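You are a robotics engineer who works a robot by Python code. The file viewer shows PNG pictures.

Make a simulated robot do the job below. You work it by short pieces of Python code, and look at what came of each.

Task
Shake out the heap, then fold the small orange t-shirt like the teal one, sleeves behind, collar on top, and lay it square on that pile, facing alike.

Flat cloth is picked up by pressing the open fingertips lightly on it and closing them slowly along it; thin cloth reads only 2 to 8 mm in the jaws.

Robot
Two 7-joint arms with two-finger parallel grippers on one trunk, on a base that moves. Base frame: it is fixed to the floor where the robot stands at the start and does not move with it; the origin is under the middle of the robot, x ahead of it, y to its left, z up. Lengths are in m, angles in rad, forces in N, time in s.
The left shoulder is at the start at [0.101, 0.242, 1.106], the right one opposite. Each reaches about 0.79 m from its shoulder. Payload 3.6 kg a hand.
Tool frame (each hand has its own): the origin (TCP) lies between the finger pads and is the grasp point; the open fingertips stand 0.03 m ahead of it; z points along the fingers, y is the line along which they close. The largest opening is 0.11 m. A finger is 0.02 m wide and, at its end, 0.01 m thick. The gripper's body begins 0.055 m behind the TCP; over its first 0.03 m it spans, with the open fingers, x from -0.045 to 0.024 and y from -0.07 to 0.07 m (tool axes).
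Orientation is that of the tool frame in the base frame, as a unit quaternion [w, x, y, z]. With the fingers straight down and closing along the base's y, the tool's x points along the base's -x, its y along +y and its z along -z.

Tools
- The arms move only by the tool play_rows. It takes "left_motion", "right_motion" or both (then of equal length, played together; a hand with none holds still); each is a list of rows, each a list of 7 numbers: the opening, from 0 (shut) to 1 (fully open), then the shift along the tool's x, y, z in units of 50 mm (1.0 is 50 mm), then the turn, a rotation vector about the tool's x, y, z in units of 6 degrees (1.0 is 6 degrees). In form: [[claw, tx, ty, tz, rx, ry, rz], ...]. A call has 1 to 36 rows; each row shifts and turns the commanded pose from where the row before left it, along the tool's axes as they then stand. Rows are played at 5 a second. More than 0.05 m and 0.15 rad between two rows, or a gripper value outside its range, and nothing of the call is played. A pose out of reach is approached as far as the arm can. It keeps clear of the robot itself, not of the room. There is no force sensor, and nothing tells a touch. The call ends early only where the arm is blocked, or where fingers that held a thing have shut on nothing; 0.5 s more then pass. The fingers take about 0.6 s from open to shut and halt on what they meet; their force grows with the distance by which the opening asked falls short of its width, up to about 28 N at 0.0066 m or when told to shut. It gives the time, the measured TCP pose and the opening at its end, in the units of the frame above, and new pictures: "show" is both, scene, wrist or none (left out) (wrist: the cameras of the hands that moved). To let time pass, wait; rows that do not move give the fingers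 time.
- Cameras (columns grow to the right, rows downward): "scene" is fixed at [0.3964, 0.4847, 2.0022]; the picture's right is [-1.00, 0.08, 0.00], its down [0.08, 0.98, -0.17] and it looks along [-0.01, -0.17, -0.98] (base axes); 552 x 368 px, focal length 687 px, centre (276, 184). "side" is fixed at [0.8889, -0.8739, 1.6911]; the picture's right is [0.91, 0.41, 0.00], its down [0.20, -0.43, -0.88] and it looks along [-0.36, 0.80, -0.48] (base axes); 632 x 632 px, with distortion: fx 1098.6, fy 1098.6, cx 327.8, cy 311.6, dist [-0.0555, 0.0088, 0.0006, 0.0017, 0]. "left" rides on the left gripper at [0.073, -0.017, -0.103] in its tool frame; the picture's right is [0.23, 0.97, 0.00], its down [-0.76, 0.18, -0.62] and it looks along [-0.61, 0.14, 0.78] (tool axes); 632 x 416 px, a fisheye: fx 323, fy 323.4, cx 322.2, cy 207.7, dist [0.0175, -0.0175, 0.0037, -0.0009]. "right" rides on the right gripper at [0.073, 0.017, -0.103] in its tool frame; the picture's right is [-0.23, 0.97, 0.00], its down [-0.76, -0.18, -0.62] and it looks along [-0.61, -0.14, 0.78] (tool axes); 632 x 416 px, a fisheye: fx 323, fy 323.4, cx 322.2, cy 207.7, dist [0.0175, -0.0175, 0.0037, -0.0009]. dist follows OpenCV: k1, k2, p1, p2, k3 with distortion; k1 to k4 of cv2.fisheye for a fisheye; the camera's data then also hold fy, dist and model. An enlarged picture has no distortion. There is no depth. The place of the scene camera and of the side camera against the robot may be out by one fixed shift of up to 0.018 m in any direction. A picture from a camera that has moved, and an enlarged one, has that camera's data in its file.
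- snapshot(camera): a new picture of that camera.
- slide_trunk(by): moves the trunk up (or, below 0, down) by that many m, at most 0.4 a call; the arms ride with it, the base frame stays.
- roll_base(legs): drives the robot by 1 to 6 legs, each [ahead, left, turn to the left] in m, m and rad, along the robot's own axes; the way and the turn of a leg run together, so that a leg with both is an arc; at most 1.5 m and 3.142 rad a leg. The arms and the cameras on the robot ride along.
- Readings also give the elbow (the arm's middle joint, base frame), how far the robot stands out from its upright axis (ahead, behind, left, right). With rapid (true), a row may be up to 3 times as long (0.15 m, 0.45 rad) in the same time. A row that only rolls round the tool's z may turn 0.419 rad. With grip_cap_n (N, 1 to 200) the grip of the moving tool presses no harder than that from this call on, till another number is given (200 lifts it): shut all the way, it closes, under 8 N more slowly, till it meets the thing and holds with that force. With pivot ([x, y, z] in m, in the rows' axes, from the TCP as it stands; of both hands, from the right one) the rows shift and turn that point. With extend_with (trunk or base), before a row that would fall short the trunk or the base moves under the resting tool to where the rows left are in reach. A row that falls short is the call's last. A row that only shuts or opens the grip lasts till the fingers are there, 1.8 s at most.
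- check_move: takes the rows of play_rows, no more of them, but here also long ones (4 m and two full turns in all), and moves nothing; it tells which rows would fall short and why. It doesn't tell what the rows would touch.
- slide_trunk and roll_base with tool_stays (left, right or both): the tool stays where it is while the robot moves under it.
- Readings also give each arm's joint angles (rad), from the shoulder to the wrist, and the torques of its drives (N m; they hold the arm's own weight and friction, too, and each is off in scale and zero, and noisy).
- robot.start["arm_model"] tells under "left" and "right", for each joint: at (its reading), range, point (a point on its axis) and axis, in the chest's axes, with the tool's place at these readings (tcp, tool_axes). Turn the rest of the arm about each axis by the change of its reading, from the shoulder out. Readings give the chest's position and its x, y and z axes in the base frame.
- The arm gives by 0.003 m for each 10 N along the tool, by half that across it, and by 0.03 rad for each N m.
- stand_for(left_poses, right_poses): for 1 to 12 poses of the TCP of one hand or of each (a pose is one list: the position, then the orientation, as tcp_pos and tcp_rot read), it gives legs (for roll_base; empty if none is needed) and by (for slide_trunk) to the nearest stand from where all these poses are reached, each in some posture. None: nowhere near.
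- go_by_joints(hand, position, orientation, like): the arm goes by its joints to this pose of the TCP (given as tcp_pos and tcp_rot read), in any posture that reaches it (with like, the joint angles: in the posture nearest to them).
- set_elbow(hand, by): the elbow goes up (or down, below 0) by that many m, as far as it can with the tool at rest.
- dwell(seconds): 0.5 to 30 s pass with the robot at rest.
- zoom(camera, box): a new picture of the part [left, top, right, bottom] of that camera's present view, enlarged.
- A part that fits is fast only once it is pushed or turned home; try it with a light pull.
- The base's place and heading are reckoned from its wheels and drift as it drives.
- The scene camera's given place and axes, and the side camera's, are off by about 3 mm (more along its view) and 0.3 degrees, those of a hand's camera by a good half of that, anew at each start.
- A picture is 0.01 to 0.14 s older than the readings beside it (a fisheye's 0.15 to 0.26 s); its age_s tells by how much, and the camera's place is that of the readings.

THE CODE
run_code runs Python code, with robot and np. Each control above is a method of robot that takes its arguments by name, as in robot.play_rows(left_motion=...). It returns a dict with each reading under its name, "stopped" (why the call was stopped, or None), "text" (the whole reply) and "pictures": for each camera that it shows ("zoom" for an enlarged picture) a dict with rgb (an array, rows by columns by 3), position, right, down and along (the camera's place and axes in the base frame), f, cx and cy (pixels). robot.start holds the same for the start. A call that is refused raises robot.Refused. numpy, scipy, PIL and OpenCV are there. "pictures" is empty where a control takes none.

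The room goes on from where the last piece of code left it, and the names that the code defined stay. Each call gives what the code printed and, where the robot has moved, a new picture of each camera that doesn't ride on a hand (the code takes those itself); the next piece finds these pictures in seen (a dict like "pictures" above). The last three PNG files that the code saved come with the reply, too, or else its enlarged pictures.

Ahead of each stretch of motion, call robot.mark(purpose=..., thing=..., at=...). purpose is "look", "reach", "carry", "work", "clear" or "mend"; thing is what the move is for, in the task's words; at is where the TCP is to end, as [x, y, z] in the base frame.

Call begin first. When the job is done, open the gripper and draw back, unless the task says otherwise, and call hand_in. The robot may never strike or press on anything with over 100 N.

Request:
begin()

```text
The code runs in /workdir/runs/start0.
time: 0.0
left_tcp_pos: [0.3496, 0.465, 1.0242]
left_tcp_rot: [-0.003, 0.0, 1.0, -0.001]
left_gripper_width: 0.11
left_joint angles: [0.553, 2.196, -0.391, 2.089, 2.555, -1.55, 0.674]
left_joint torques: [4.24, 10.87, 6.31, -2.41, 0.03, -0.07, 0.1]
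left_elbow: [0.0701, 0.5012, 1.2788]
right_tcp_pos: [0.2783, 0.0544, 1.0869]
right_tcp_rot: [0.001, -0.001, 1.0, 0.002]
right_gripper_width: 0.11
right_joint angles: [2.318, 0.024, -1.37, 1.953, -1.621, 1.89, -1.772]
right_joint torques: [10.68, 3.07, 6.21, -2.63, -0.03, -0.16, 0.02]
right_elbow: [0.3689, -0.2211, 1.266]
trunk travel left (down, up): [-0.223, 0.54]
robot x, y, heading: [-0.0005, 0.0045, 0.002]
stands out: [0.45, 0.27, 0.57, 0.3]
chest position: [0.0816, 0.0003, 1.1097]
chest axes: [[0.9742, -0.0001, -0.2255], [0.0, 1.0, -0.0002], [0.2255, 0.0002, 0.9742]]
at 0 s; pictures: scene, side
```

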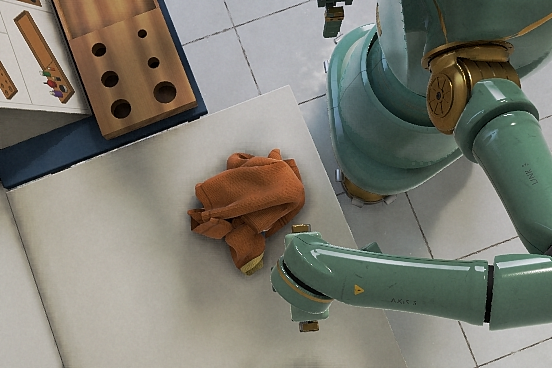

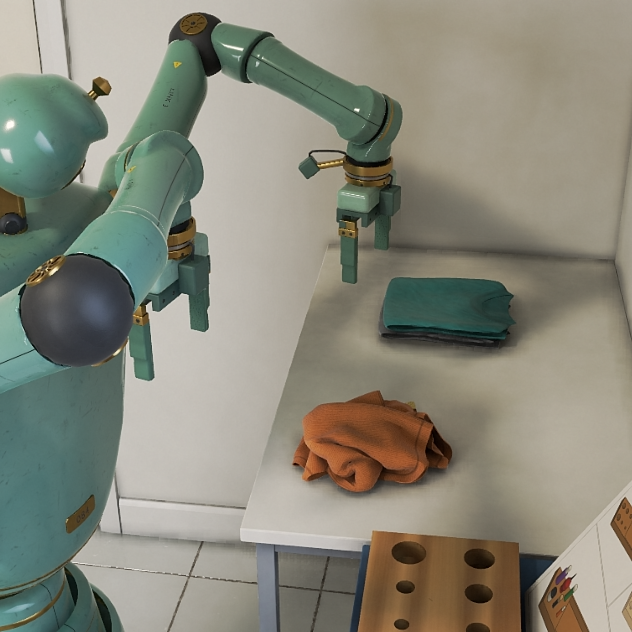

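```python
import pprint
s=robot.start
print(s.keys())
pprint.pprint(s['arm_model'])
for k,v in s['pictures'].items():
    print(k,{a:b for a,b in v.items() if a!='rgb'})
z1=robot.zoom(camera='scene',box=[170,130,330,290])
z2=robot.zoom(camera='side',box=[280,360,470,510])
z3=robot.zoom(camera='side',box=[360,240,540,380])
for z in (z1,z2,z3): print({a:b for a,b in z['pictures']['zoom'].items() if a!='rgb'}, z['pictures']['zoom']['rgb'].shape)
```

```text
dict_keys(['stopped', 'text', 'time', 'left_tcp_pos', 'left_tcp_rot', 'left_gripper_width', 'left_joint angles', 'left_joint torques', 'left_elbow', 'right_tcp_pos', 'right_tcp_rot', 'right_gripper_width', 'right_joint angles', 'right_joint torques', 'right_elbow', 'trunk travel left (down, up)', 'robot x, y, heading', 'stands out', 'chest position', 'chest axes', 'pictures', 'arm_model'])
{'left': {'at': [0.55397, 2.19632, -0.39113, 2.08951, 2.55499, -1.54985, 0.673],
          'axis': [[0.0001, -1.0, -0.0002],
                   [0.8502, -0.0001, 0.5264],
                   [0.3083, -0.8105, -0.498],
                   [0.0704, 0.5415, -0.8377],
                   [-0.9767, 0.208, 0.0524],
                   [-0.6364, -0.6769, 0.3699],
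                   [-0.2198, 0.0007, 0.9756]],
          'point': [[0.0194, 0.1734, 0.0002],
                    [0.0194, 0.2415, 0.0002],
                    [-0.0094, 0.3173, 0.0468],
                    [-0.0491, 0.5008, 0.1621],
                    [0.0468, 0.5054, 0.1732],
                    [0.2381, 0.4647, 0.1629],
                    [0.2502, 0.4647, 0.1093]],
          'range': [[-1.15192, 2.96706],
                    [-0.40143, 2.56563],
                    [-2.56563, 2.56563],
                    [0.03491, 2.51327],
                    [-2.86234, 2.86234],
                    [-2.86234, 2.86234],
                    [-3.00197, 3.00197]],
          'slides': [False, False, False, False, False, False, False],
          'tcp': [0.2798, 0.4646, -0.0224],
          'tool_axes': [[-0.9756, -0.0002, -0.2198],
                        [-0.0001, 1.0, -0.0008],
                        [0.2198, -0.0007, -0.9756]]},
 'right': {'at': [2.31745,
                  0.02391,
                  -1.36991,
                  1.9525,
                  -1.62159,
                  1.88949,
                  -1.77099],
           'axis': [[0.0001, -1.0, -0.0002],
                    [0.6795, 0.0002, -0.7337],
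                    [0.7335, -0.024, 0.6793],
                    [-0.6693, -0.1996, 0.7157],
                    [-0.383, 0.9181, -0.1022],
                    [-0.7127, 0.1718, -0.6801],
                    [0.2282, 0.0034, -0.9736]],
           'point': [[0.0194, -0.1739, 0.0001],
                     [0.0194, -0.242, 0.0001],
                     [0.0881, -0.2442, 0.0637],
                     [0.2448, -0.2209, 0.2168],
                     [0.2281, -0.1263, 0.2275],
                     [0.1531, 0.0535, 0.2075],
                     [0.1656, 0.0537, 0.154]],
           'range': [[-1.15192, 2.96706],
                     [-0.40143, 2.56563],
                     [-2.56563, 2.56563],
                     [0.03491, 2.51327],
                     [-2.86234, 2.86234],
                     [-2.86234, 2.86234],
                     [-3.00197, 3.00197]],
           'slides': [False, False, False, False, False, False, False],
           'tcp': [0.1964, 0.0541, 0.0225],
           'tool_axes': [[-0.9736, -0.0025, -0.2282],
                         [-0.0033, 1.0, 0.0028],
                         [0.2282, 0.0034, -0.9736]]}}
scene {'position': array([0.3964, 0.4847, 2.0022]), 'right': array([-0.9967,  0.0813,  0.    ]), 'down': array([ 0.0801,  0.9816, -0.1731]), 'along': array([-0.0141, -0.1725, -0.9849]), 'f': 686.7, 'cx': 276.0, 'cy': 184.0, 'age_s': 0.036}
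right {'position': array([0.2064, 0.0709, 1.1906]), 'right': array([0.2266, 0.974 , 0.0021]), 'down': array([ 0.7606, -0.1783,  0.6243]), 'along': array([ 0.6084, -0.1399, -0.7812]), 'f': 323.0, 'cx': 322.2, 'cy': 207.7, 'fy': 323.4, 'dist': array([ 0.0175, -0.0175,  0.0037, -0.0009]), 'model': 'fisheye', 'age_s': 0.25}
left {'position': array([0.2777, 0.4491, 1.1287]), 'right': array([-2.255e-01,  9.743e-01, -7.000e-04]), 'down': array([0.7662, 0.1778, 0.6174]), 'along': array([ 0.6017,  0.1386, -0.7866]), 'f': 323.0, 'cx': 322.2, 'cy': 207.7, 'fy': 323.4, 'dist': array([ 0.0175, -0.0175,  0.0037, -0.0009]), 'model': 'fisheye', 'age_s': 0.241}
side {'position': array([ 0.8889, -0.8739,  1.6911]), 'right': array([0.9112, 0.4119, 0.    ]), 'down': array([ 0.1965, -0.4348, -0.8788]), 'along': array([-0.362 ,  0.8008, -0.4771]), 'f': 1098.6, 'cx': 327.8, 'cy': 311.6, 'fy': 1098.6, 'dist': array([-0.0555,  0.0088,  0.0006,  0.0017,  0.    ]), 'model': 'radial', 'age_s': 0.017}
{'position': array([0.3964, 0.4847, 2.0022]), 'right': array([-0.9967,  0.0813,  0.    ]), 'down': array([ 0.0801,  0.9816, -0.1731]), 'along': array([-0.0141, -0.1725, -0.9849]), 'f': 1579.4, 'cx': 335.8, 'cy': 124.2, 'age_s': 0.036} (368, 552, 3)
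{'position': array([ 0.8889, -0.8739,  1.6911]), 'right': array([0.9112, 0.4119, 0.    ]), 'down': array([ 0.1965, -0.4348, -0.8788]), 'along': array([-0.362 ,  0.8008, -0.4771]), 'f': 3647.7, 'cx': 159.2, 'cy': -94.3, 'age_s': 0.017} (632, 632, 3)
{'position': array([ 0.8889, -0.8739,  1.6911]), 'right': array([0.9112, 0.4119, 0.    ]), 'down': array([ 0.1965, -0.4348, -0.8788]), 'along': array([-0.362 ,  0.8008, -0.4771]), 'f': 3849.9, 'cx': -112.9, 'cy': 321.6, 'age_s': 0.017} (632, 632, 3)
at 0 s; pictures: 002_zoom.png, 003_zoom.png, 004_zoom.png
```

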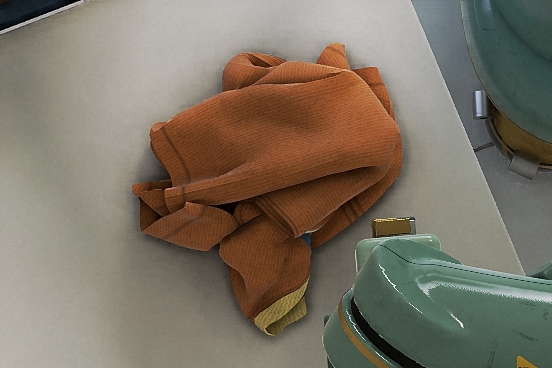

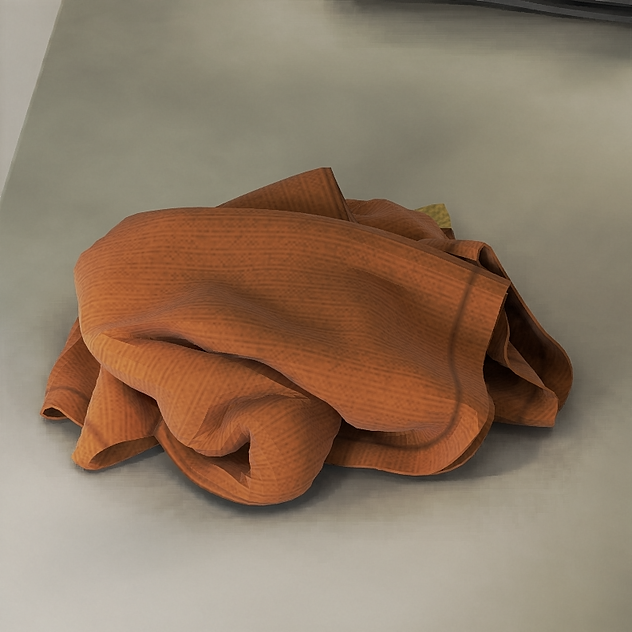

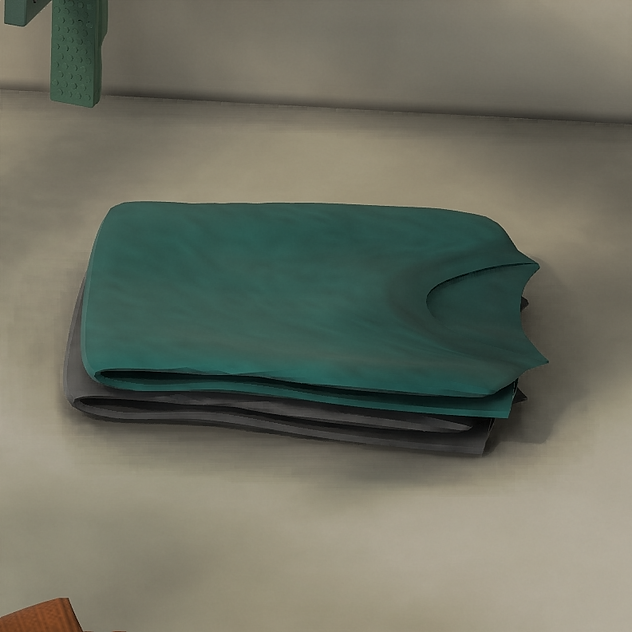

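```python
import cv2, numpy as np
from PIL import Image
from scipy.spatial.transform import Rotation as R
def save(p,name,scale=1):
    im=p['rgb'] if isinstance(p,dict) else p
    im=np.asarray(im).astype(np.uint8)
    if scale!=1: im=cv2.resize(im,None,fx=scale,fy=scale,interpolation=cv2.INTER_CUBIC)
    Image.fromarray(im).save(name)
def ray(p,u,v):
    fx=p['f']; fy=p.get('fy',fx)
    K=np.array([[fx,0,p['cx']],[0,fy,p['cy']],[0,0,1.]])
    pt=np.array([[[u,v]]],float)
    m=p.get('model')
    if m=='fisheye': x,y=cv2.fisheye.undistortPoints(pt,K,np.array(p['dist'],float))[0,0]
    elif m=='radial': x,y=cv2.undistortPoints(pt,K,np.array(p['dist'],float))[0,0]
    else: x,y=(u-p['cx'])/fx,(v-p['cy'])/fy
    d=x*np.array(p['right'])+y*np.array(p['down'])+np.array(p['along'])
    return np.array(p['position'],float),d/np.linalg.norm(d)
def onz(p,u,v,z):
    o,d=ray(p,u,v); return o+d*(z-o[2])/d[2]
def proj(p,X):
    X=np.atleast_2d(np.array(X,float))-np.array(p['position'])
    C=np.stack([X@p['right'],X@p['down'],X@p['along']],1)
    fx=p['f']; fy=p.get('fy',fx)
    K=np.array([[fx,0,p['cx']],[0,fy,p['cy']],[0,0,1.]])
    m=p.get('model')
    if m=='fisheye':
        r=np.hypot(C[:,0],C[:,1]); th=np.arctan2(r,C[:,2]); k=p['dist']
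        td=th*(1+k[0]*th**2+k[1]*th**4+k[2]*th**6+k[3]*th**8)
        return np.stack([fx*td*C[:,0]/np.maximum(r,1e-9)+p['cx'],fy*td*C[:,1]/np.maximum(r,1e-9)+p['cy']],1)
    if m=='radial':
        return cv2.projectPoints(C.reshape(-1,1,3),np.zeros(3),np.zeros(3),K,np.array(p['dist'],float))[0][:,0]
    return np.stack([fx*C[:,0]/C[:,2]+p['cx'],fy*C[:,1]/C[:,2]+p['cy']],1)
def tri(*obs):
    A=np.zeros((3,3));b=np.zeros(3);rs=[]
    for p,u,v in obs:
        o,d=ray(p,u,v);M=np.eye(3)-np.outer(d,d);A+=M;b+=M@o;rs.append((o,M))
    X=np.linalg.solve(A,b)
    return X,[round(float(np.linalg.norm(M@(X-o))),4) for o,M in rs]
np.set_printoptions(precision=4,suppress=True)
P0=robot.start['pictures']
save(P0['left'],'l.png',1.5);save(P0['right'],'r.png',1.5)
save(P0['scene'],'s.png',2)
print(tri((P0['scene'],289,85),(P0['side'],241,529)))
```

```text
(array([0.3368, 0.0844, 0.7762]), [0.003, 0.003])
at 0 s; pictures: l.png, r.png, s.png
```

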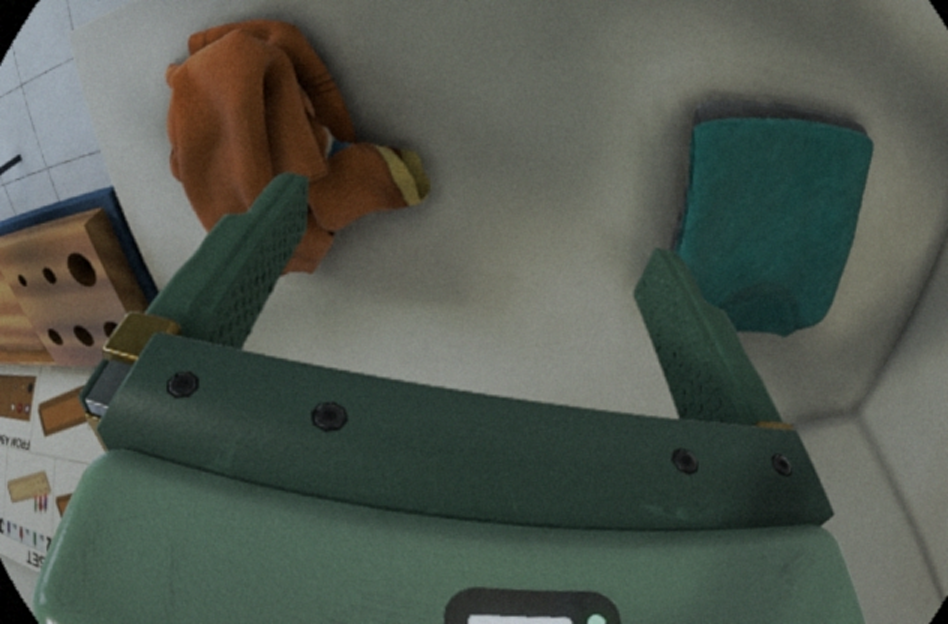

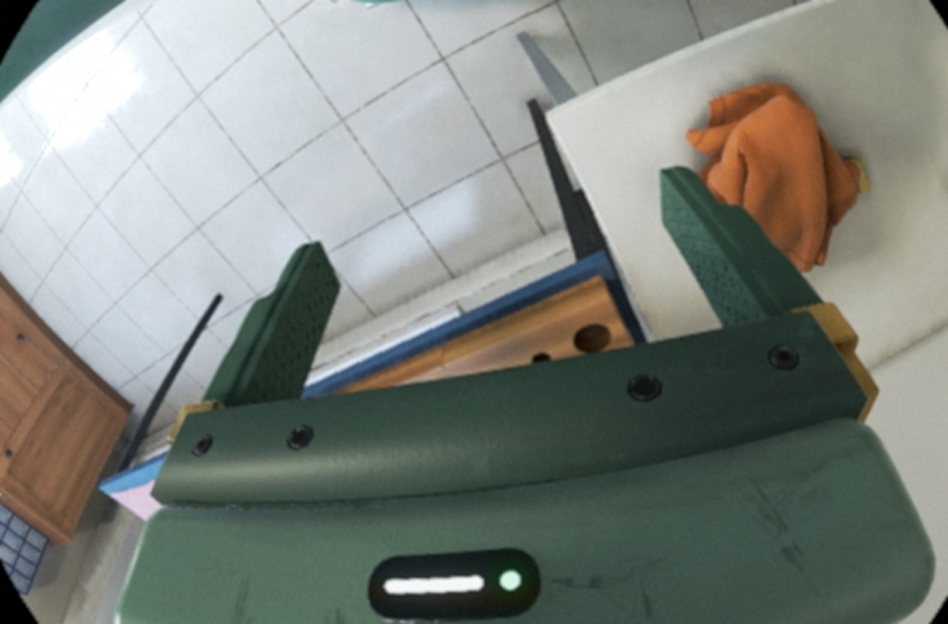

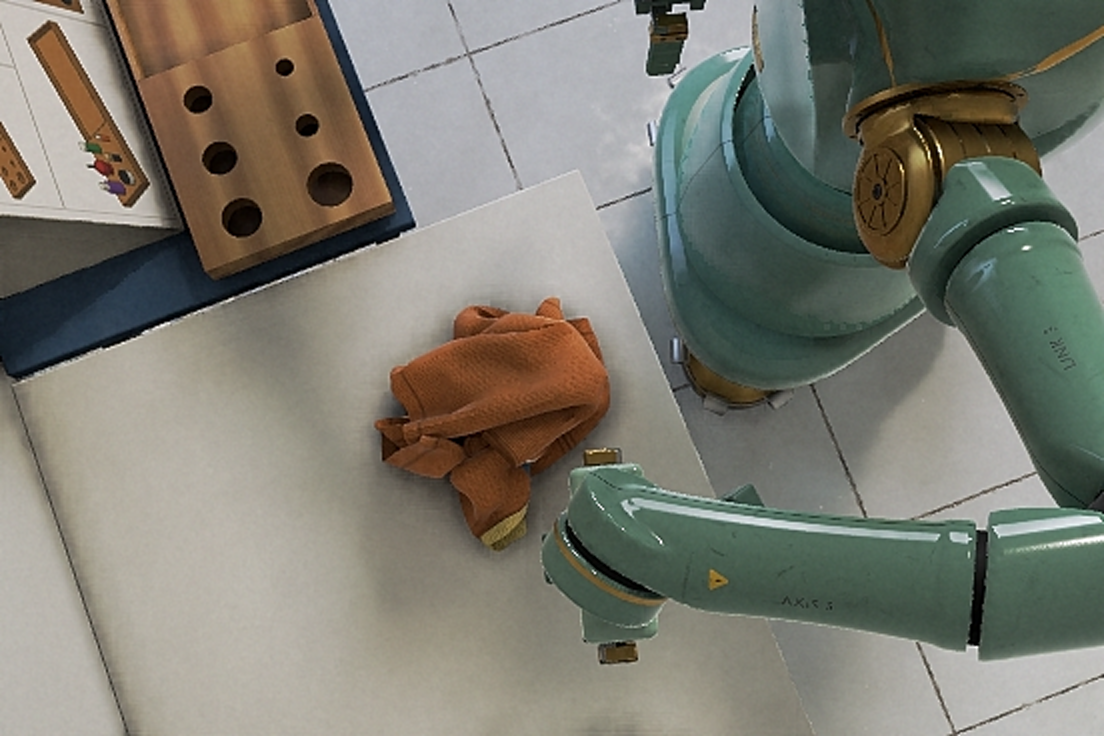

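```python
def zm(cam,box):
    return robot.zoom(camera=cam,box=list(box))['pictures']['zoom']
a=zm('scene',[259,65,319,105]); b=zm('side',[210,500,270,560])
c=zm('right',[330,40,450,120])
for q in (a,b,c): print(q['rgb'].shape,q['f'],q['cx'],q['cy'])
```

```text
(368, 552, 3) 6317.6 156.4 1094.8
(632, 632, 3) 11480.2 1237.1 -1972.5
(632, 632, 3) 1449.4 -35.8 954.6
at 0 s; pictures: 005_zoom.png, 006_zoom.png, 007_zoom.png
```

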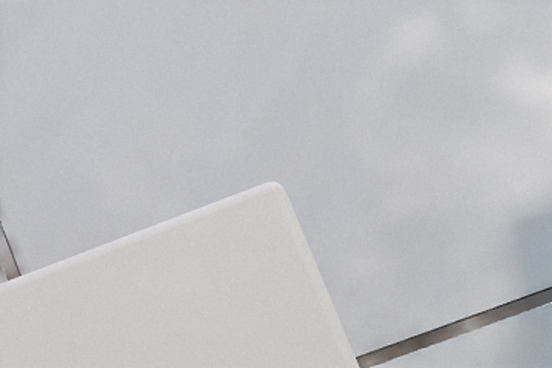

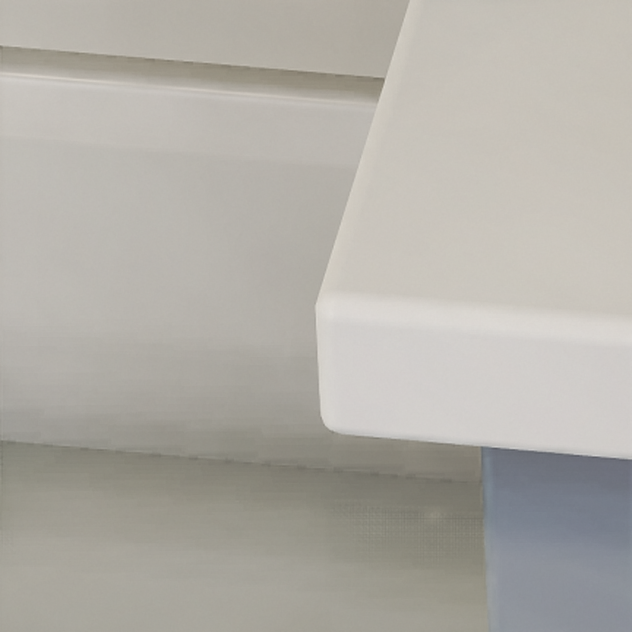

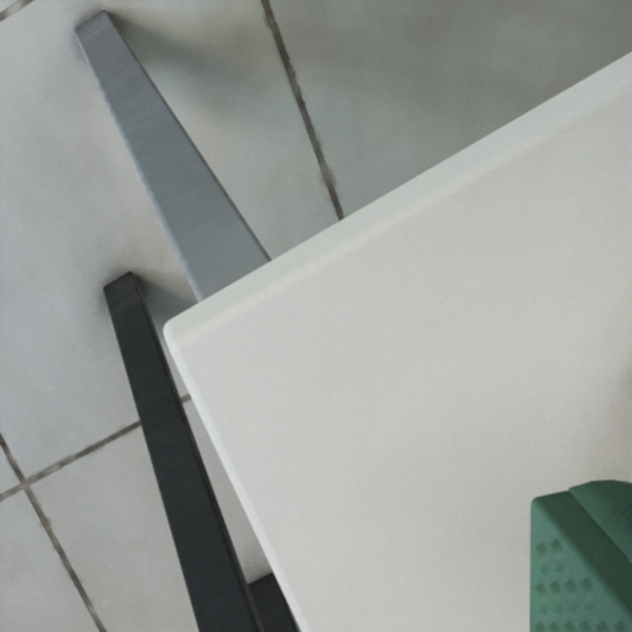

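```python
print(tri((a,277,183),(b,318,298)))
print(tri((a,277,183),(b,318,298),(c,173,343)))
print(tri((b,318,298),(c,173,343)))
def pose(r,h): 
    q=np.array(r[h+'_tcp_rot']); return np.array(r[h+'_tcp_pos'],float),R.from_quat([q[1],q[2],q[3],q[0]])
for h in('left','right'):
    p,r=pose(robot.start,h)
    pts=[p+r.apply([0,sy*0.06,0.03]) for sy in(-1,1)]
    print(h,pts,proj(P0['side'],pts),proj(P0['scene'],pts))
d=zm('side',[325,205,415,295]); e=zm('side',[120,285,220,385]); f=zm('left',[10,0,110,70])
for h,q in (('left',d),('right',e)):
    p,r=pose(robot.start,h)
    pts=[p+r.apply([sx*0.01,sy*yy,0.03]) for sy in(-1,1) for yy in (0.055,0.065) for sx in (-1,1)]
    im=q['rgb'].copy()
    for u,v in proj(q,pts): cv2.circle(im,(int(u),int(v)),3,(255,0,0),-1)
    save(im,h+'_tips.png')
save(f,'f.png')
```

```text
(array([0.3362, 0.0842, 0.7771]), [0.0034, 0.0034])
(array([0.3345, 0.0913, 0.7756]), [0.0075, 0.006, 0.0097])
(array([0.331 , 0.0975, 0.7691]), [0.0059, 0.0059])
left [array([0.3494, 0.4049, 0.9943]), array([0.3494, 0.5249, 0.9941])] [[352.7074 276.4054]
 [384.1982 243.8385]] [[303.5068 247.0108]
 [310.8681 330.3313]]
right [array([ 0.2785, -0.0055,  1.0567]), array([0.2782, 0.1145, 1.0571])] [[149.3372 365.5834]
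 [203.2313 317.754 ]] [[328.4259 -36.6475]
 [336.4291  39.7802]]
at 0 s; pictures: left_tips.png, right_tips.png, f.png
```

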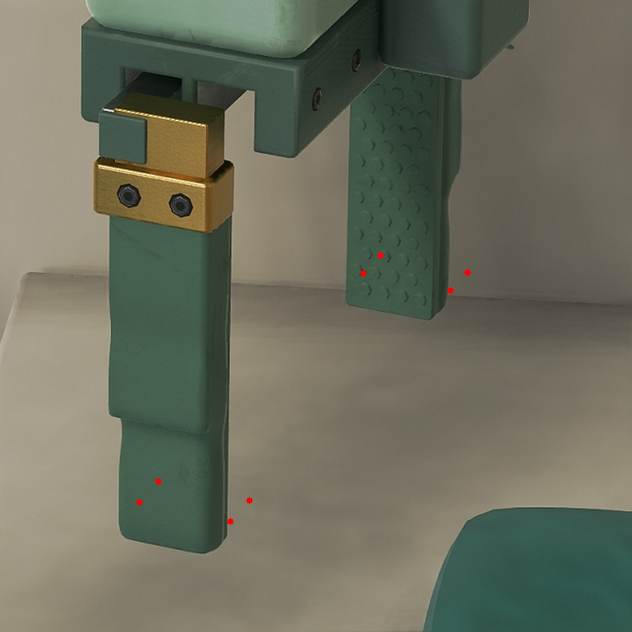

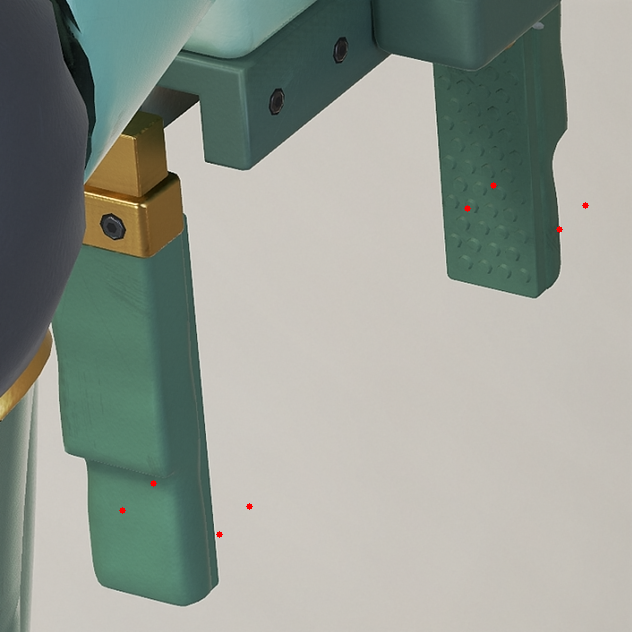

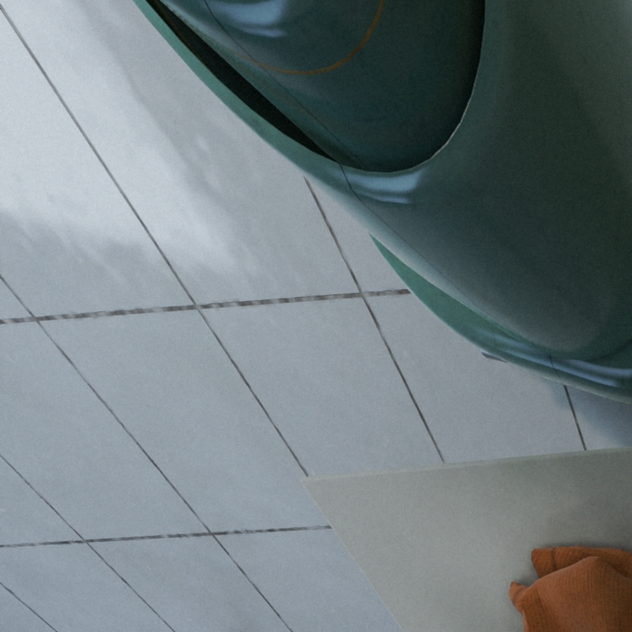

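```python
print('hand cams corner',tri((f,304,478),(c,173,343)))
print('all',tri((f,304,478),(c,173,343),(a,277,183),(b,318,298)))
g=zm('left',[430,40,610,240]); h_=zm('left',[90,0,300,200]); i_=zm('right',[440,40,600,200])
```

```text
hand cams corner (array([0.3301, 0.1007, 0.7818]), [0.0015, 0.0015])
all (array([0.3332, 0.0918, 0.774 ]), [0.0035, 0.0093, 0.0091, 0.005])
at 0 s; pictures: 011_zoom.png, 012_zoom.png, 013_zoom.png
```

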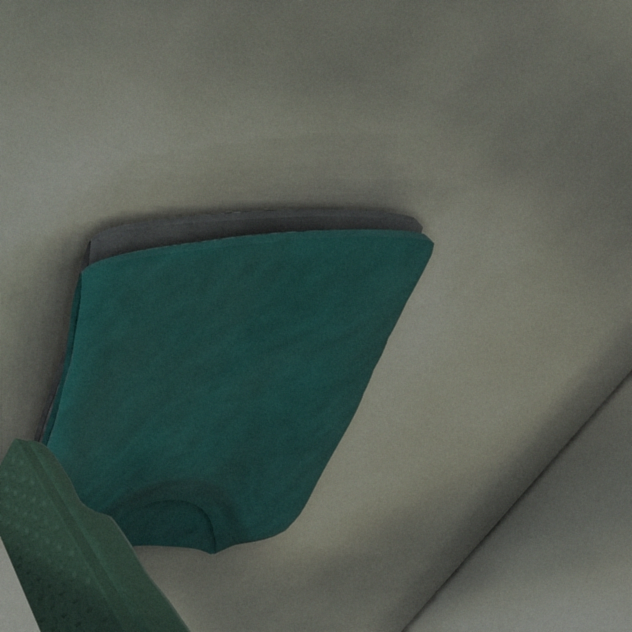

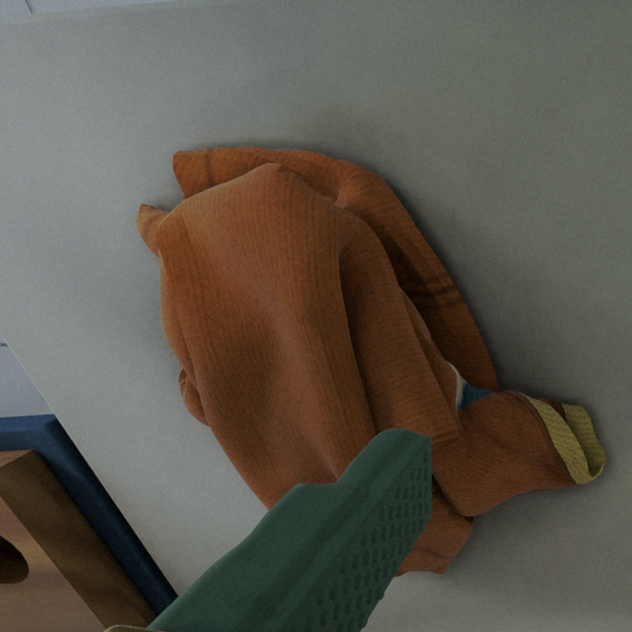

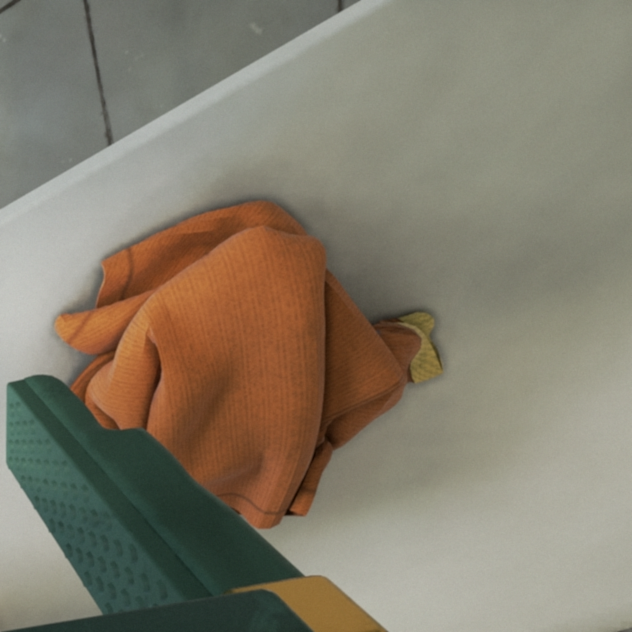

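```python
SH=np.array([-0.004,0.015,0.004])
def fx_(p):
    p=dict(p); 
    if not p.get('fixed'):
        p['position']=np.array(p['position'])+SH; p['fixed']=True
    return p
def zm(cam,box):
    p=robot.zoom(camera=cam,box=list(box))['pictures']['zoom']
    return fx_(p) if cam in('scene','side') else p
def snap(cam):
    p=robot.snapshot(camera=cam)['pictures'][cam]
    return fx_(p) if cam in('scene','side') else p
sc0=fx_(P0['scene']); sd0=fx_(P0['side'])
Z=0.781
for n,(p,u,v) in dict(corner=(sc0,289,85),edgefront=(sc0,409,367),backright=(sc0,7,191),back=(sc0,64,367),
   s_corner=(sd0,241,529),s_fl=(sd0,328,244),s_bl=(sd0,614,260)).items():
    print(n,onz(p,u,v,Z))
zp=fx_(z3['pictures']['zoom'])
print('pile')
print(tri((zp,98,380),(g,83,270)))
print(tri((zp,118,204),(g,432,240)))
print(tri((zp,540,265),(g,215,553)))
print(tri((zp,488,218),(g,288,532)))
zs=fx_(z1['pictures']['zoom']); zd=fx_(z2['pictures']['zoom'])
print('heap')
print(tri((zs,381,68),(zd,42,412),(h_,174,154),(i_,102,262)))
print(tri((zs,338,43),(zd,80,465),(h_,140,207),(i_,56,320)))
print(tri((zs,297,236),(zd,330,168),(h_,460,432),(i_,404,383)))
```

```text
corner [0.3356 0.1009 0.781 ]
edgefront [0.1716 0.6243 0.781 ]
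backright [0.8607 0.2584 0.781 ]
back [0.7667 0.5757 0.781 ]
s_corner [0.3302 0.098  0.781 ]
s_fl [0.0768 0.9296 0.781 ]
s_bl [0.6053 1.0901 0.781 ]
pile
(array([0.3276, 0.6127, 0.8112]), [0.0004, 0.0004])
(array([0.2755, 0.769 , 0.82  ]), [0.0015, 0.0015])
(array([0.4843, 0.8097, 0.8111]), [0.0009, 0.0009])
(array([0.45  , 0.8356, 0.8189]), [0.0002, 0.0002])
heap
(array([0.335 , 0.2428, 0.7895]), [0.002, 0.0019, 0.0017, 0.0011])
(array([0.3633, 0.2203, 0.786 ]), [0.0046, 0.0017, 0.0037, 0.0018])
(array([0.4091, 0.3774, 0.8497]), [0.002, 0.0025, 0.0038, 0.0043])
at 0 s; pictures: none, as the robot has not moved
```

```python
O=np.array([0.331,0.099,0]); TH=0.297
U=np.array([np.cos(TH),np.sin(TH),0]);V=np.array([-np.sin(TH),np.cos(TH),0]);W=np.array([0,0,1.])
MT=np.stack([U,V,W],1)
def B(u,v,z): return O+U*u+V*v+W*z
def T(X): return (np.array(X)-O)@MT
k1=zm('scene',[180,195,300,285]); k2=zm('scene',[215,140,315,220]); k3=zm('left',[190,70,300,190])
save(k1,'k1.png',2);save(k2,'k2.png',2)
im=k3['rgb'].astype(float)*1.6
save(np.clip(im,0,255),'k3.png',1.5)
```

```text
at 0 s; pictures: k1.png, k2.png, k3.png
```

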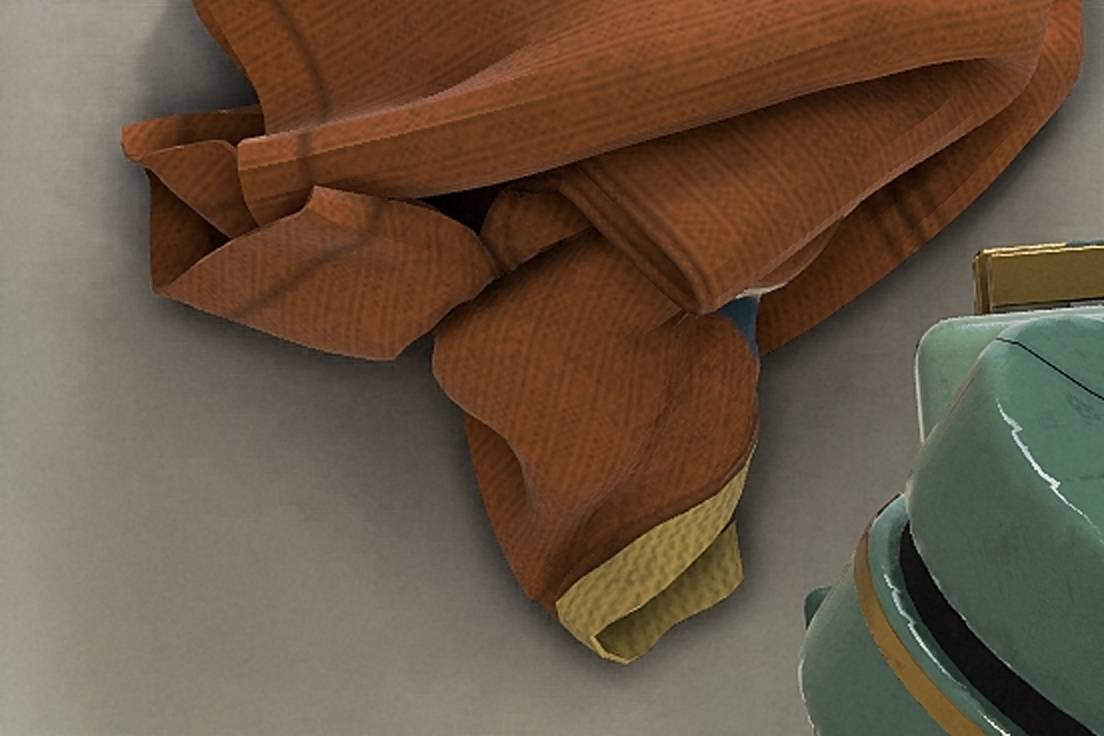

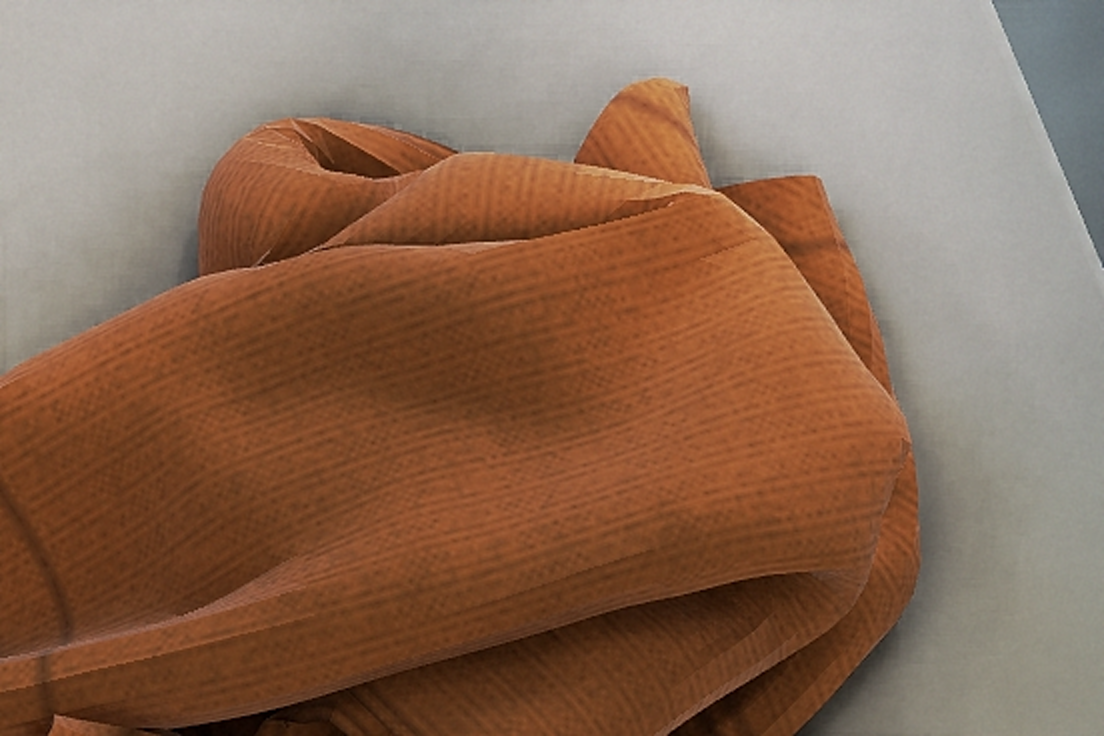

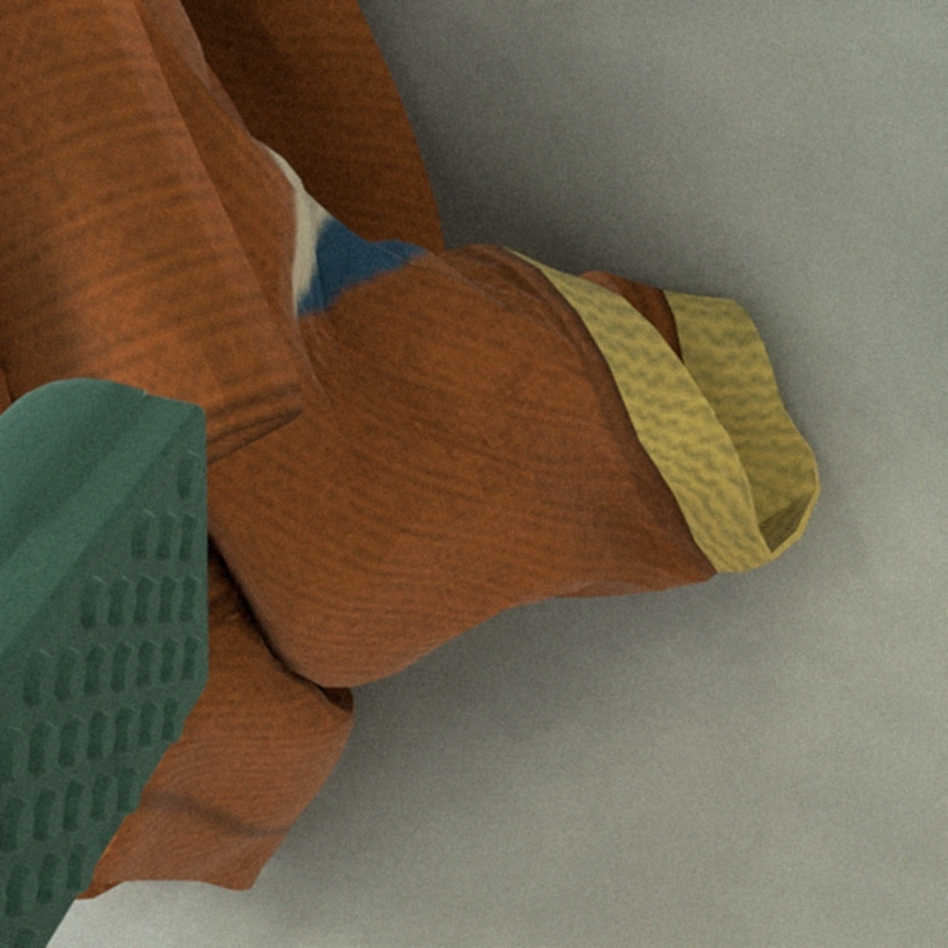

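```python
def tt(*o):
    X,e=tri(*o); return T(X),e
print('collar/seam',tt((k1,555/2,603/2),(k3,718/1.5,573/1.5)))
print('collar tip',tt((k1,598/2,640/2),(k3,768/1.5,555/1.5)))
print('bulge',tt((k1,435/2,350/2),(k3,320/1.5,685/1.5)))
print('front collar',tt((k1,753/2,448/2),(k3,510/1.5,250/1.5)))
print('back collar',tt((k1,743/2,580/2),(k3,735/1.5,300/1.5)))
print('piece',tt((k1,395/2,358/2),(k3,352/1.5,705/1.5)),tt((k1,155/2,292/2),(k3,252/1.5,888/1.5)))
for n,(u,v,z) in dict(nl=(118,204,.818),nr=(98,378,.812),fl=(488,218,.817),fr=(490,396,.812),cl=(540,265,.812),cr=(548,363,.812),hem_r=(510,417,.80),g_nr=(75,405,.795),g_fr=(484,455,.783)).items():
    print(n,T(onz(zp,u,v,z)))
im=sd0['rgb'].copy()
for z in np.arange(0.5,1.2,0.1):
    for x in (0,0.1,0.15,0.2,0.25):
        u,v=proj(sd0,[x,0,z])[0]; cv2.circle(im,(int(u),int(v)),2,(255,0,0) if abs(z-0.8)>0.01 else (255,255,0),-1)
save(im,'o.png',1.5)
```

```text
collar/seam (array([0.2109, 0.2826, 0.7867]), [0.0014, 0.0014])
collar tip (array([0.2049, 0.2933, 0.7944]), [0.002, 0.002])
bulge (array([0.2133, 0.224 , 0.8153]), [0.0031, 0.0031])
front collar (array([0.1568, 0.2646, 0.7921]), [0.0052, 0.0052])
back collar (array([0.171 , 0.2913, 0.7732]), [0.0024, 0.0024])
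piece (array([0.223 , 0.222 , 0.8029]), [0.0018, 0.0018]) (array([0.267 , 0.1875, 0.7874]), [0.0018, 0.0018])
nl [0.1438 0.663  0.818 ]
nr [0.1474 0.4931 0.812 ]
fl [0.3295 0.673  0.817 ]
fr [0.3292 0.4992 0.812 ]
cl [0.3549 0.6346 0.812 ]
cr [0.3566 0.5345 0.812 ]
hem_r [0.3394 0.5018 0.8   ]
g_nr [0.1367 0.496  0.795 ]
g_fr [0.3285 0.4944 0.783 ]
at 0 s; pictures: o.png
```

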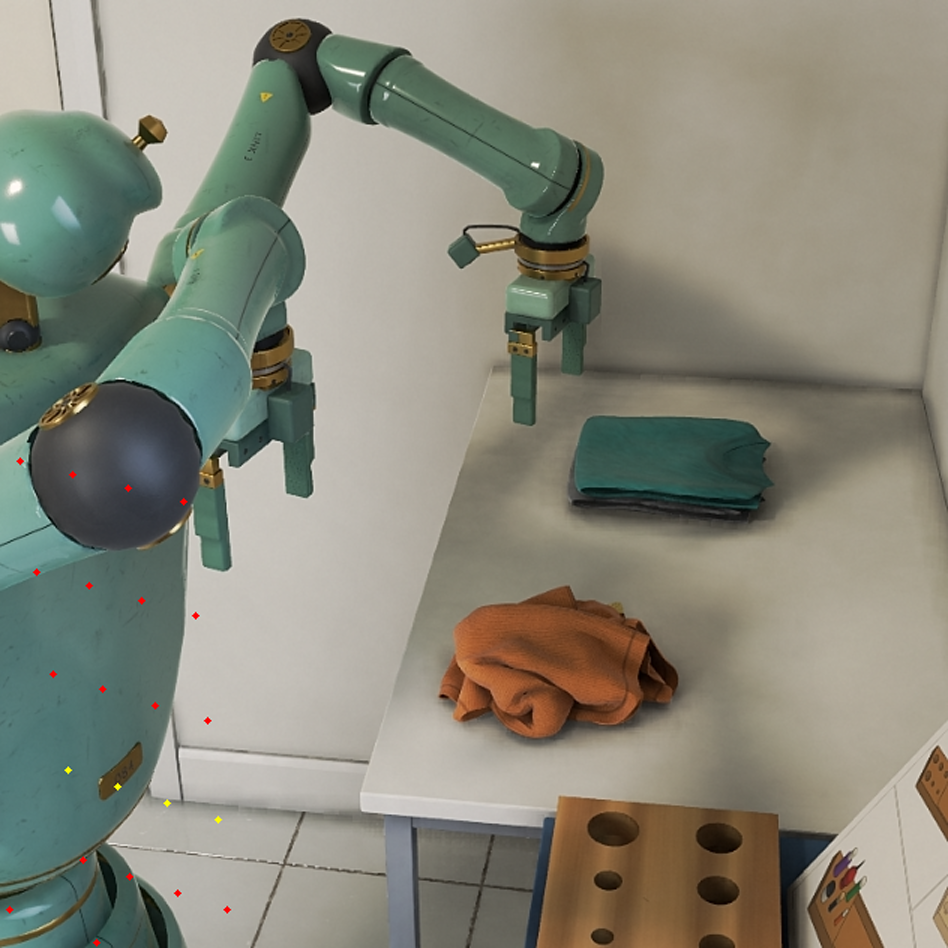

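```python
from scipy.spatial.transform import Slerp, RotationSpline
from scipy.interpolate import PchipInterpolator, CubicSpline
from scipy.optimize import least_squares
AM=robot.start['arm_model']
def fk(h,q):
    m=AM[h]; Rm=R.identity(); t=np.zeros(3); pts=[]
    for i in range(7):
        ax=np.array(m['axis'][i]);ax/=np.linalg.norm(ax);p=np.array(m['point'][i])
        pts.append(Rm.apply(p)+t)
        Ri=R.from_rotvec(ax*(q[i]-m['at'][i])); ti=p-Ri.apply(p)
        t=Rm.apply(ti)+t; Rm=Rm*Ri
    return Rm.apply(m['tcp'])+t, Rm*R.from_matrix(np.array(m['tool_axes']).T), np.array(pts)
def chest(r): return np.array(r['chest position']),R.from_matrix(np.array(r['chest axes']).T)
def chest_at(u,v,dth=0,z=1.1097,tilt=0.2275,fwd=0.082):
    Rz=R.from_euler('z',TH+dth); return B(u,v,z)+Rz.apply([fwd,0,0]),Rz*R.from_euler('y',tilt)
def ik(h,pos,rot,ch,q0,w=0.003):
    cp,cr=ch; p=cr.inv().apply(pos-cp); r=cr.inv()*rot
    rg=np.array(AM[h]['range']); q0=np.clip(q0,rg[:,0]+0.021,rg[:,1]-0.021)
    def res(q):
        a,b,_=fk(h,q); return np.r_[a-p,0.2*(b*r.inv()).as_rotvec(),w*(q-q0)]
    s=least_squares(res,q0,bounds=(rg[:,0]+0.02,rg[:,1]-0.02))
    a,b,pts=fk(h,s.x)
    return s.x,np.linalg.norm(a-p),(b*r.inv()).magnitude(),T(cr.apply(pts[3])+cp)
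def ori(yaw=0,fwd=0,side=0):
    # fingers down, camera toward robot; yaw about vertical (deg), then lean fingers toward +U (fwd) and +V (side)
    base=R.from_matrix(np.stack([-U,V,-W],1))
    return R.from_rotvec(U*np.radians(side))*R.from_rotvec(-V*np.radians(fwd))*R.from_rotvec(W*np.radians(yaw))*base
ST={'r':robot.start}
def cur(h): return pose(ST['r'],h)
CLAW={'left':1.0,'right':1.0}
def path(h,wps,start=None,ease=True):
    # wps: (row index, pos, rot, claw)
    p0,r0=start if start else cur(h)
    ts=np.array([0]+[w[0] for w in wps],float)
    P=np.array([p0]+[w[1] for w in wps]); Rs=R.concatenate([r0]+[w[2] for w in wps]); C=[CLAW[h]]+[w[3] for w in wps]
    n=int(ts[-1]); t=np.arange(1,n+1,dtype=float)
    PT=T(P)
    if ease:
        f=PchipInterpolator(np.r_[-1,ts,n+1],np.vstack([PT[0],PT,PT[-1]]))
        s=PchipInterpolator(np.r_[-1,ts,n+1],np.r_[0,ts,n])(t)
        s=0.5*s+0.5*t
    else:
        f=PchipInterpolator(ts,PT); s=t
    pos=[B(*x) for x in f(t)]; rr=Slerp(ts,Rs)(np.clip(s,0,n)); cl=np.interp(t,ts,C)
    return [(pos[i],rr[i],float(cl[i])) for i in range(n)]
def rows(h,seq,start=None):
    p,r=start if start else cur(h); out=[]
    for P,Q,c in seq:
        out.append([round(float(np.clip(c,0,1)),4)]+list(map(float,r.inv().apply(P-p)/0.05))+list(map(float,(r.inv()*Q).as_rotvec()/np.radians(6))))
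        p,r=P,Q
    return out
def lim(rw):
    a=np.array(rw); return round(np.linalg.norm(a[:,1:4],axis=1).max()*0.05,4),round(np.linalg.norm(a[:,4:],axis=1).max()*np.radians(6),3)
def state(r=None):
    r=r or ST['r']
    print('t',r['time'],'stopped',r['stopped'])
    for h in('left','right'):
        p,q=pose(r,h); print(h,T(p),'z',q.apply([0,0,1])@MT,'y',q.apply([0,1,0])@MT,'w',r[h+'_gripper_width'],'elbow',T(r[h+'_elbow']),'q',r[h+'_joint angles'])
def check(L=None,Rr=None,**kw):
    a={}
    if L: a['left_motion']=rows('left',L); print('L',len(L),lim(a['left_motion']))
    if Rr: a['right_motion']=rows('right',Rr); print('R',len(Rr),lim(a['right_motion']))
    print(robot.check_move(**a,**kw)['text'])
def play(L=None,Rr=None,**kw):
    a={}
    if L: a['left_motion']=rows('left',L)
    if Rr: a['right_motion']=rows('right',Rr)
    r=robot.play_rows(**a,**kw); ST['r']=r
    if L: CLAW['left']=L[-1][2]
    if Rr: CLAW['right']=Rr[-1][2]
    state(r); return r
def fingers(im,p,pos,rot,w,col=(0,255,255),sc=1):
    for sy in(-1,1):
        pts=[pos+rot.apply([x,sy*y,0.03]) for x,y in((-.01,w/2),(.01,w/2),(.01,w/2+.01),(-.01,w/2+.01))]
        cv2.polylines(im,[(proj(p,pts)*sc).astype(np.int32)],True,col,1)
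ch=chest_at(-0.27,0.24)
q=np.array(robot.start['right_joint angles'])
for pos,rot in [(B(0.05,0.28,1.05),ori(20)),(B(0.15,0.25,0.95),ori(60)),(B(0.205,0.243,0.81),ori(90)),(B(0.2,0.2,1.05),ori(90,30)),(B(0.18,0.15,1.3),ori(90,70)),(B(0.3,0.13,1.2),ori(90,70)),(B(0.06,0.13,0.81),ori(90,40))]:
    q,e1,e2,el=ik('right',pos,rot,ch,q); print(q,round(e1,4),round(e2,3),el)
im=cv2.resize(k1['rgb'],None,fx=2,fy=2)
fingers(im,k1,B(0.207,0.243,0.813),ori(90),0.06,sc=2)
fingers(im,k1,B(0.207,0.243,0.843),ori(90),0.06,(255,255,0),sc=2)
save(im,'o.png')
```

```text
[ 2.253   0.0954 -1.4905  1.9668 -1.6784  1.8223 -2.1886] 0.0 0.0 [ 0.1114 -0.0028  1.2453]
[ 2.2859  0.1437 -1.9542  1.8828 -1.5803  1.3619 -2.982 ] 0.0035 0.034 [ 0.1122 -0.0199  1.2424]
[ 2.3057 -0.194  -2.5355  1.8378 -1.5737  0.5224 -2.982 ] 0.0183 0.211 [0.1073 0.0745 1.2318]
[ 2.9471  0.0516 -2.3356  2.18   -1.6789  0.776  -2.982 ] 0.0131 0.125 [-0.0227  0.0029  1.3825]
[ 2.9471  0.507  -1.9127  2.3222 -2.5618  1.5444 -2.982 ] 0.047 0.348 [-0.0431 -0.1295  1.3625]
[ 2.9471  0.341  -2.3517  2.0982 -2.4749  1.1121 -2.982 ] 0.0079 0.056 [-0.0272 -0.0868  1.3716]
[ 2.2027 -0.3814 -2.5456  2.4933 -2.8423  1.5838 -2.0747] 0.0135 0.068 [0.101  0.1294 1.1949]
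at 0 s; pictures: o.png
```

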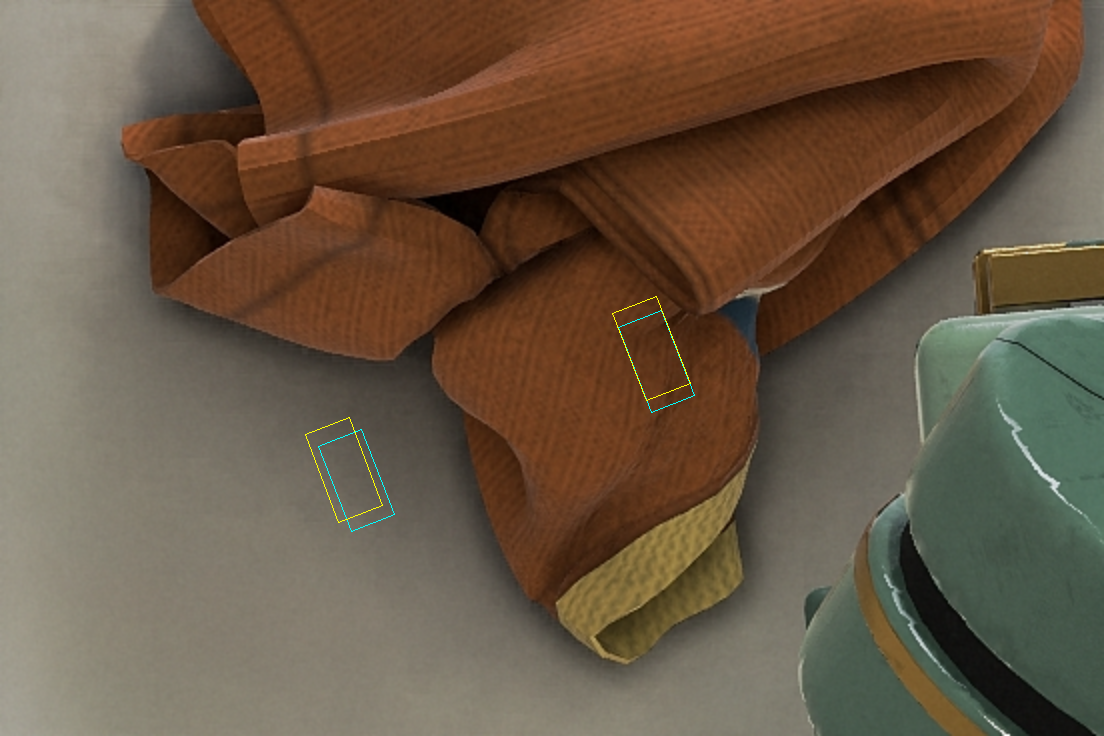

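```python
def track(h,wl,ch,q,n=4,verbose=True):
    p,r=None,None; worst=0
    for pos,rot in wl:
        if p is None: steps=[(pos,rot)]
        else:
            sl=Slerp([0,1],R.concatenate([r,rot])); steps=[(p+(pos-p)*t,sl(t)) for t in np.linspace(0,1,n+1)[1:]]
        for a_,b_ in steps:
            q,e1,e2,el=ik(h,a_,b_,ch,q,w=0.002); worst=max(worst,e1+0.2*e2)
        p,r=pos,rot
        if verbose: print(T(pos),np.round(q,2),round(e1,4),round(e2,3),np.round(el,2))
    return q,worst
for cz in (1.11,):
  ch=chest_at(-0.27,0.24,z=cz)
  print('right -90')
  track('right',[(B(0.01,0.29,1.08),ori(0)),(B(0.15,0.25,0.95),ori(-60)),(B(0.205,0.243,0.81),ori(-90)),(B(0.2,0.2,1.05),ori(-90,30)),(B(0.18,0.15,1.3),ori(-90,70)),(B(0.3,0.13,1.2),ori(-90,70)),(B(0.06,0.13,0.81),ori(-90,40))],ch,np.array(robot.start['right_joint angles']))
  for s in (-1,1):
    print('left',s*90)
    track('left',[(B(0.08,0.705,1.024),ori(0)),(B(0.15,0.45,1.1),ori(s*60)),(B(0.18,0.2,1.1),ori(s*90,20,-50)),(B(0.18,0.35,1.3),ori(s*90,70)),(B(0.3,0.35,1.2),ori(s*90,70)),(B(0.06,0.35,0.81),ori(s*90,40))],ch,np.array(robot.start['left_joint angles']))
```

```text
right -90
[0.01 0.29 1.08] [ 2.3   0.03 -1.38  1.97 -1.63  1.88 -1.76] 0.0 0.0 [0.1  0.02 1.26]
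[0.15 0.25 0.95] [ 2.01  0.21 -1.68  1.85 -1.92  1.75 -1.01] 0.0 0.0 [ 0.14 -0.04  1.17]
[0.205 0.243 0.81 ] [ 1.71  0.18 -1.8   1.6  -2.14  1.58 -0.6 ] 0.0 0.0 [ 0.14 -0.03  1.07]
[0.2  0.2  1.05] [ 2.26  0.37 -1.65  2.07 -2.25  1.82 -0.44] 0.0 0.0 [ 0.1  -0.09  1.24]
[0.18 0.15 1.3 ] [ 2.79  0.54 -1.57  2.12 -2.42  1.91 -0.61] 0.0 0.0 [-0.01 -0.14  1.34]
[0.3  0.13 1.2 ] [ 2.47  0.59 -1.76  2.07 -2.72  1.66 -0.48] 0.0 0.0 [ 0.05 -0.15  1.27]
[0.06 0.13 0.81] [ 2.2  -0.38 -2.55  2.49 -2.84  1.58  1.07] 0.0134 0.069 [0.1  0.13 1.2 ]
left -90
[0.08  0.705 1.024] [ 0.56  2.19 -0.4   2.09  2.55 -1.54  0.67] 0.0 0.0 [-0.2   0.74  1.28]
[0.15 0.45 1.1 ] [-0.18  2.48  0.75  2.02  2.84 -1.6   0.31] 0.0 0.0 [-0.05  0.66  1.33]
[0.18 0.2  1.1 ] [-0.98  2.55  1.57  2.17  1.64 -0.87  0.62] 0.0055 0.018 [0.09 0.63 1.2 ]
[0.18 0.35 1.3 ] [-0.27  2.53  1.47  2.15  1.93 -1.79  0.55] 0.0 0.0 [-0.04  0.64  1.34]
[0.3  0.35 1.2 ] [-0.74  2.55  1.46  2.07  1.42 -1.73  0.51] 0.0 0.0 [0.06 0.63 1.26]
[0.06 0.35 0.81] [-1.13  2.55  0.77  2.49  0.94 -1.32  0.96] 0.0622 0.286 [0.1  0.64 1.14]
left 90
[0.08  0.705 1.024] [ 0.56  2.19 -0.4   2.09  2.55 -1.54  0.67] 0.0 0.0 [-0.2   0.74  1.28]
[0.15 0.45 1.1 ] [-0.18  2.48  0.75  2.02  2.84 -1.6   2.4 ] 0.0001 0.001 [-0.05  0.66  1.33]
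[0.18 0.2  1.1 ] [-0.6   2.55  1.09  2.11  2.23 -0.36  2.98] 0.0235 0.15 [0.04 0.64 1.28]
[0.18 0.35 1.3 ] [ 0.26  2.55  0.86  2.1   2.09 -1.    2.98] 0.0263 0.236 [-0.16  0.64  1.38]
[0.3  0.35 1.2 ] [-0.29  2.55  0.96  1.91  1.7  -0.96  2.98] 0.03 0.321 [-0.02  0.64  1.33]
[0.06 0.35 0.81] [-1.13  2.01  0.83  2.49  1.1  -0.82  2.98] 0.0837 0.637 [-0.02  0.75  1.12]
at 0 s; pictures: none, as the robot has not moved
```

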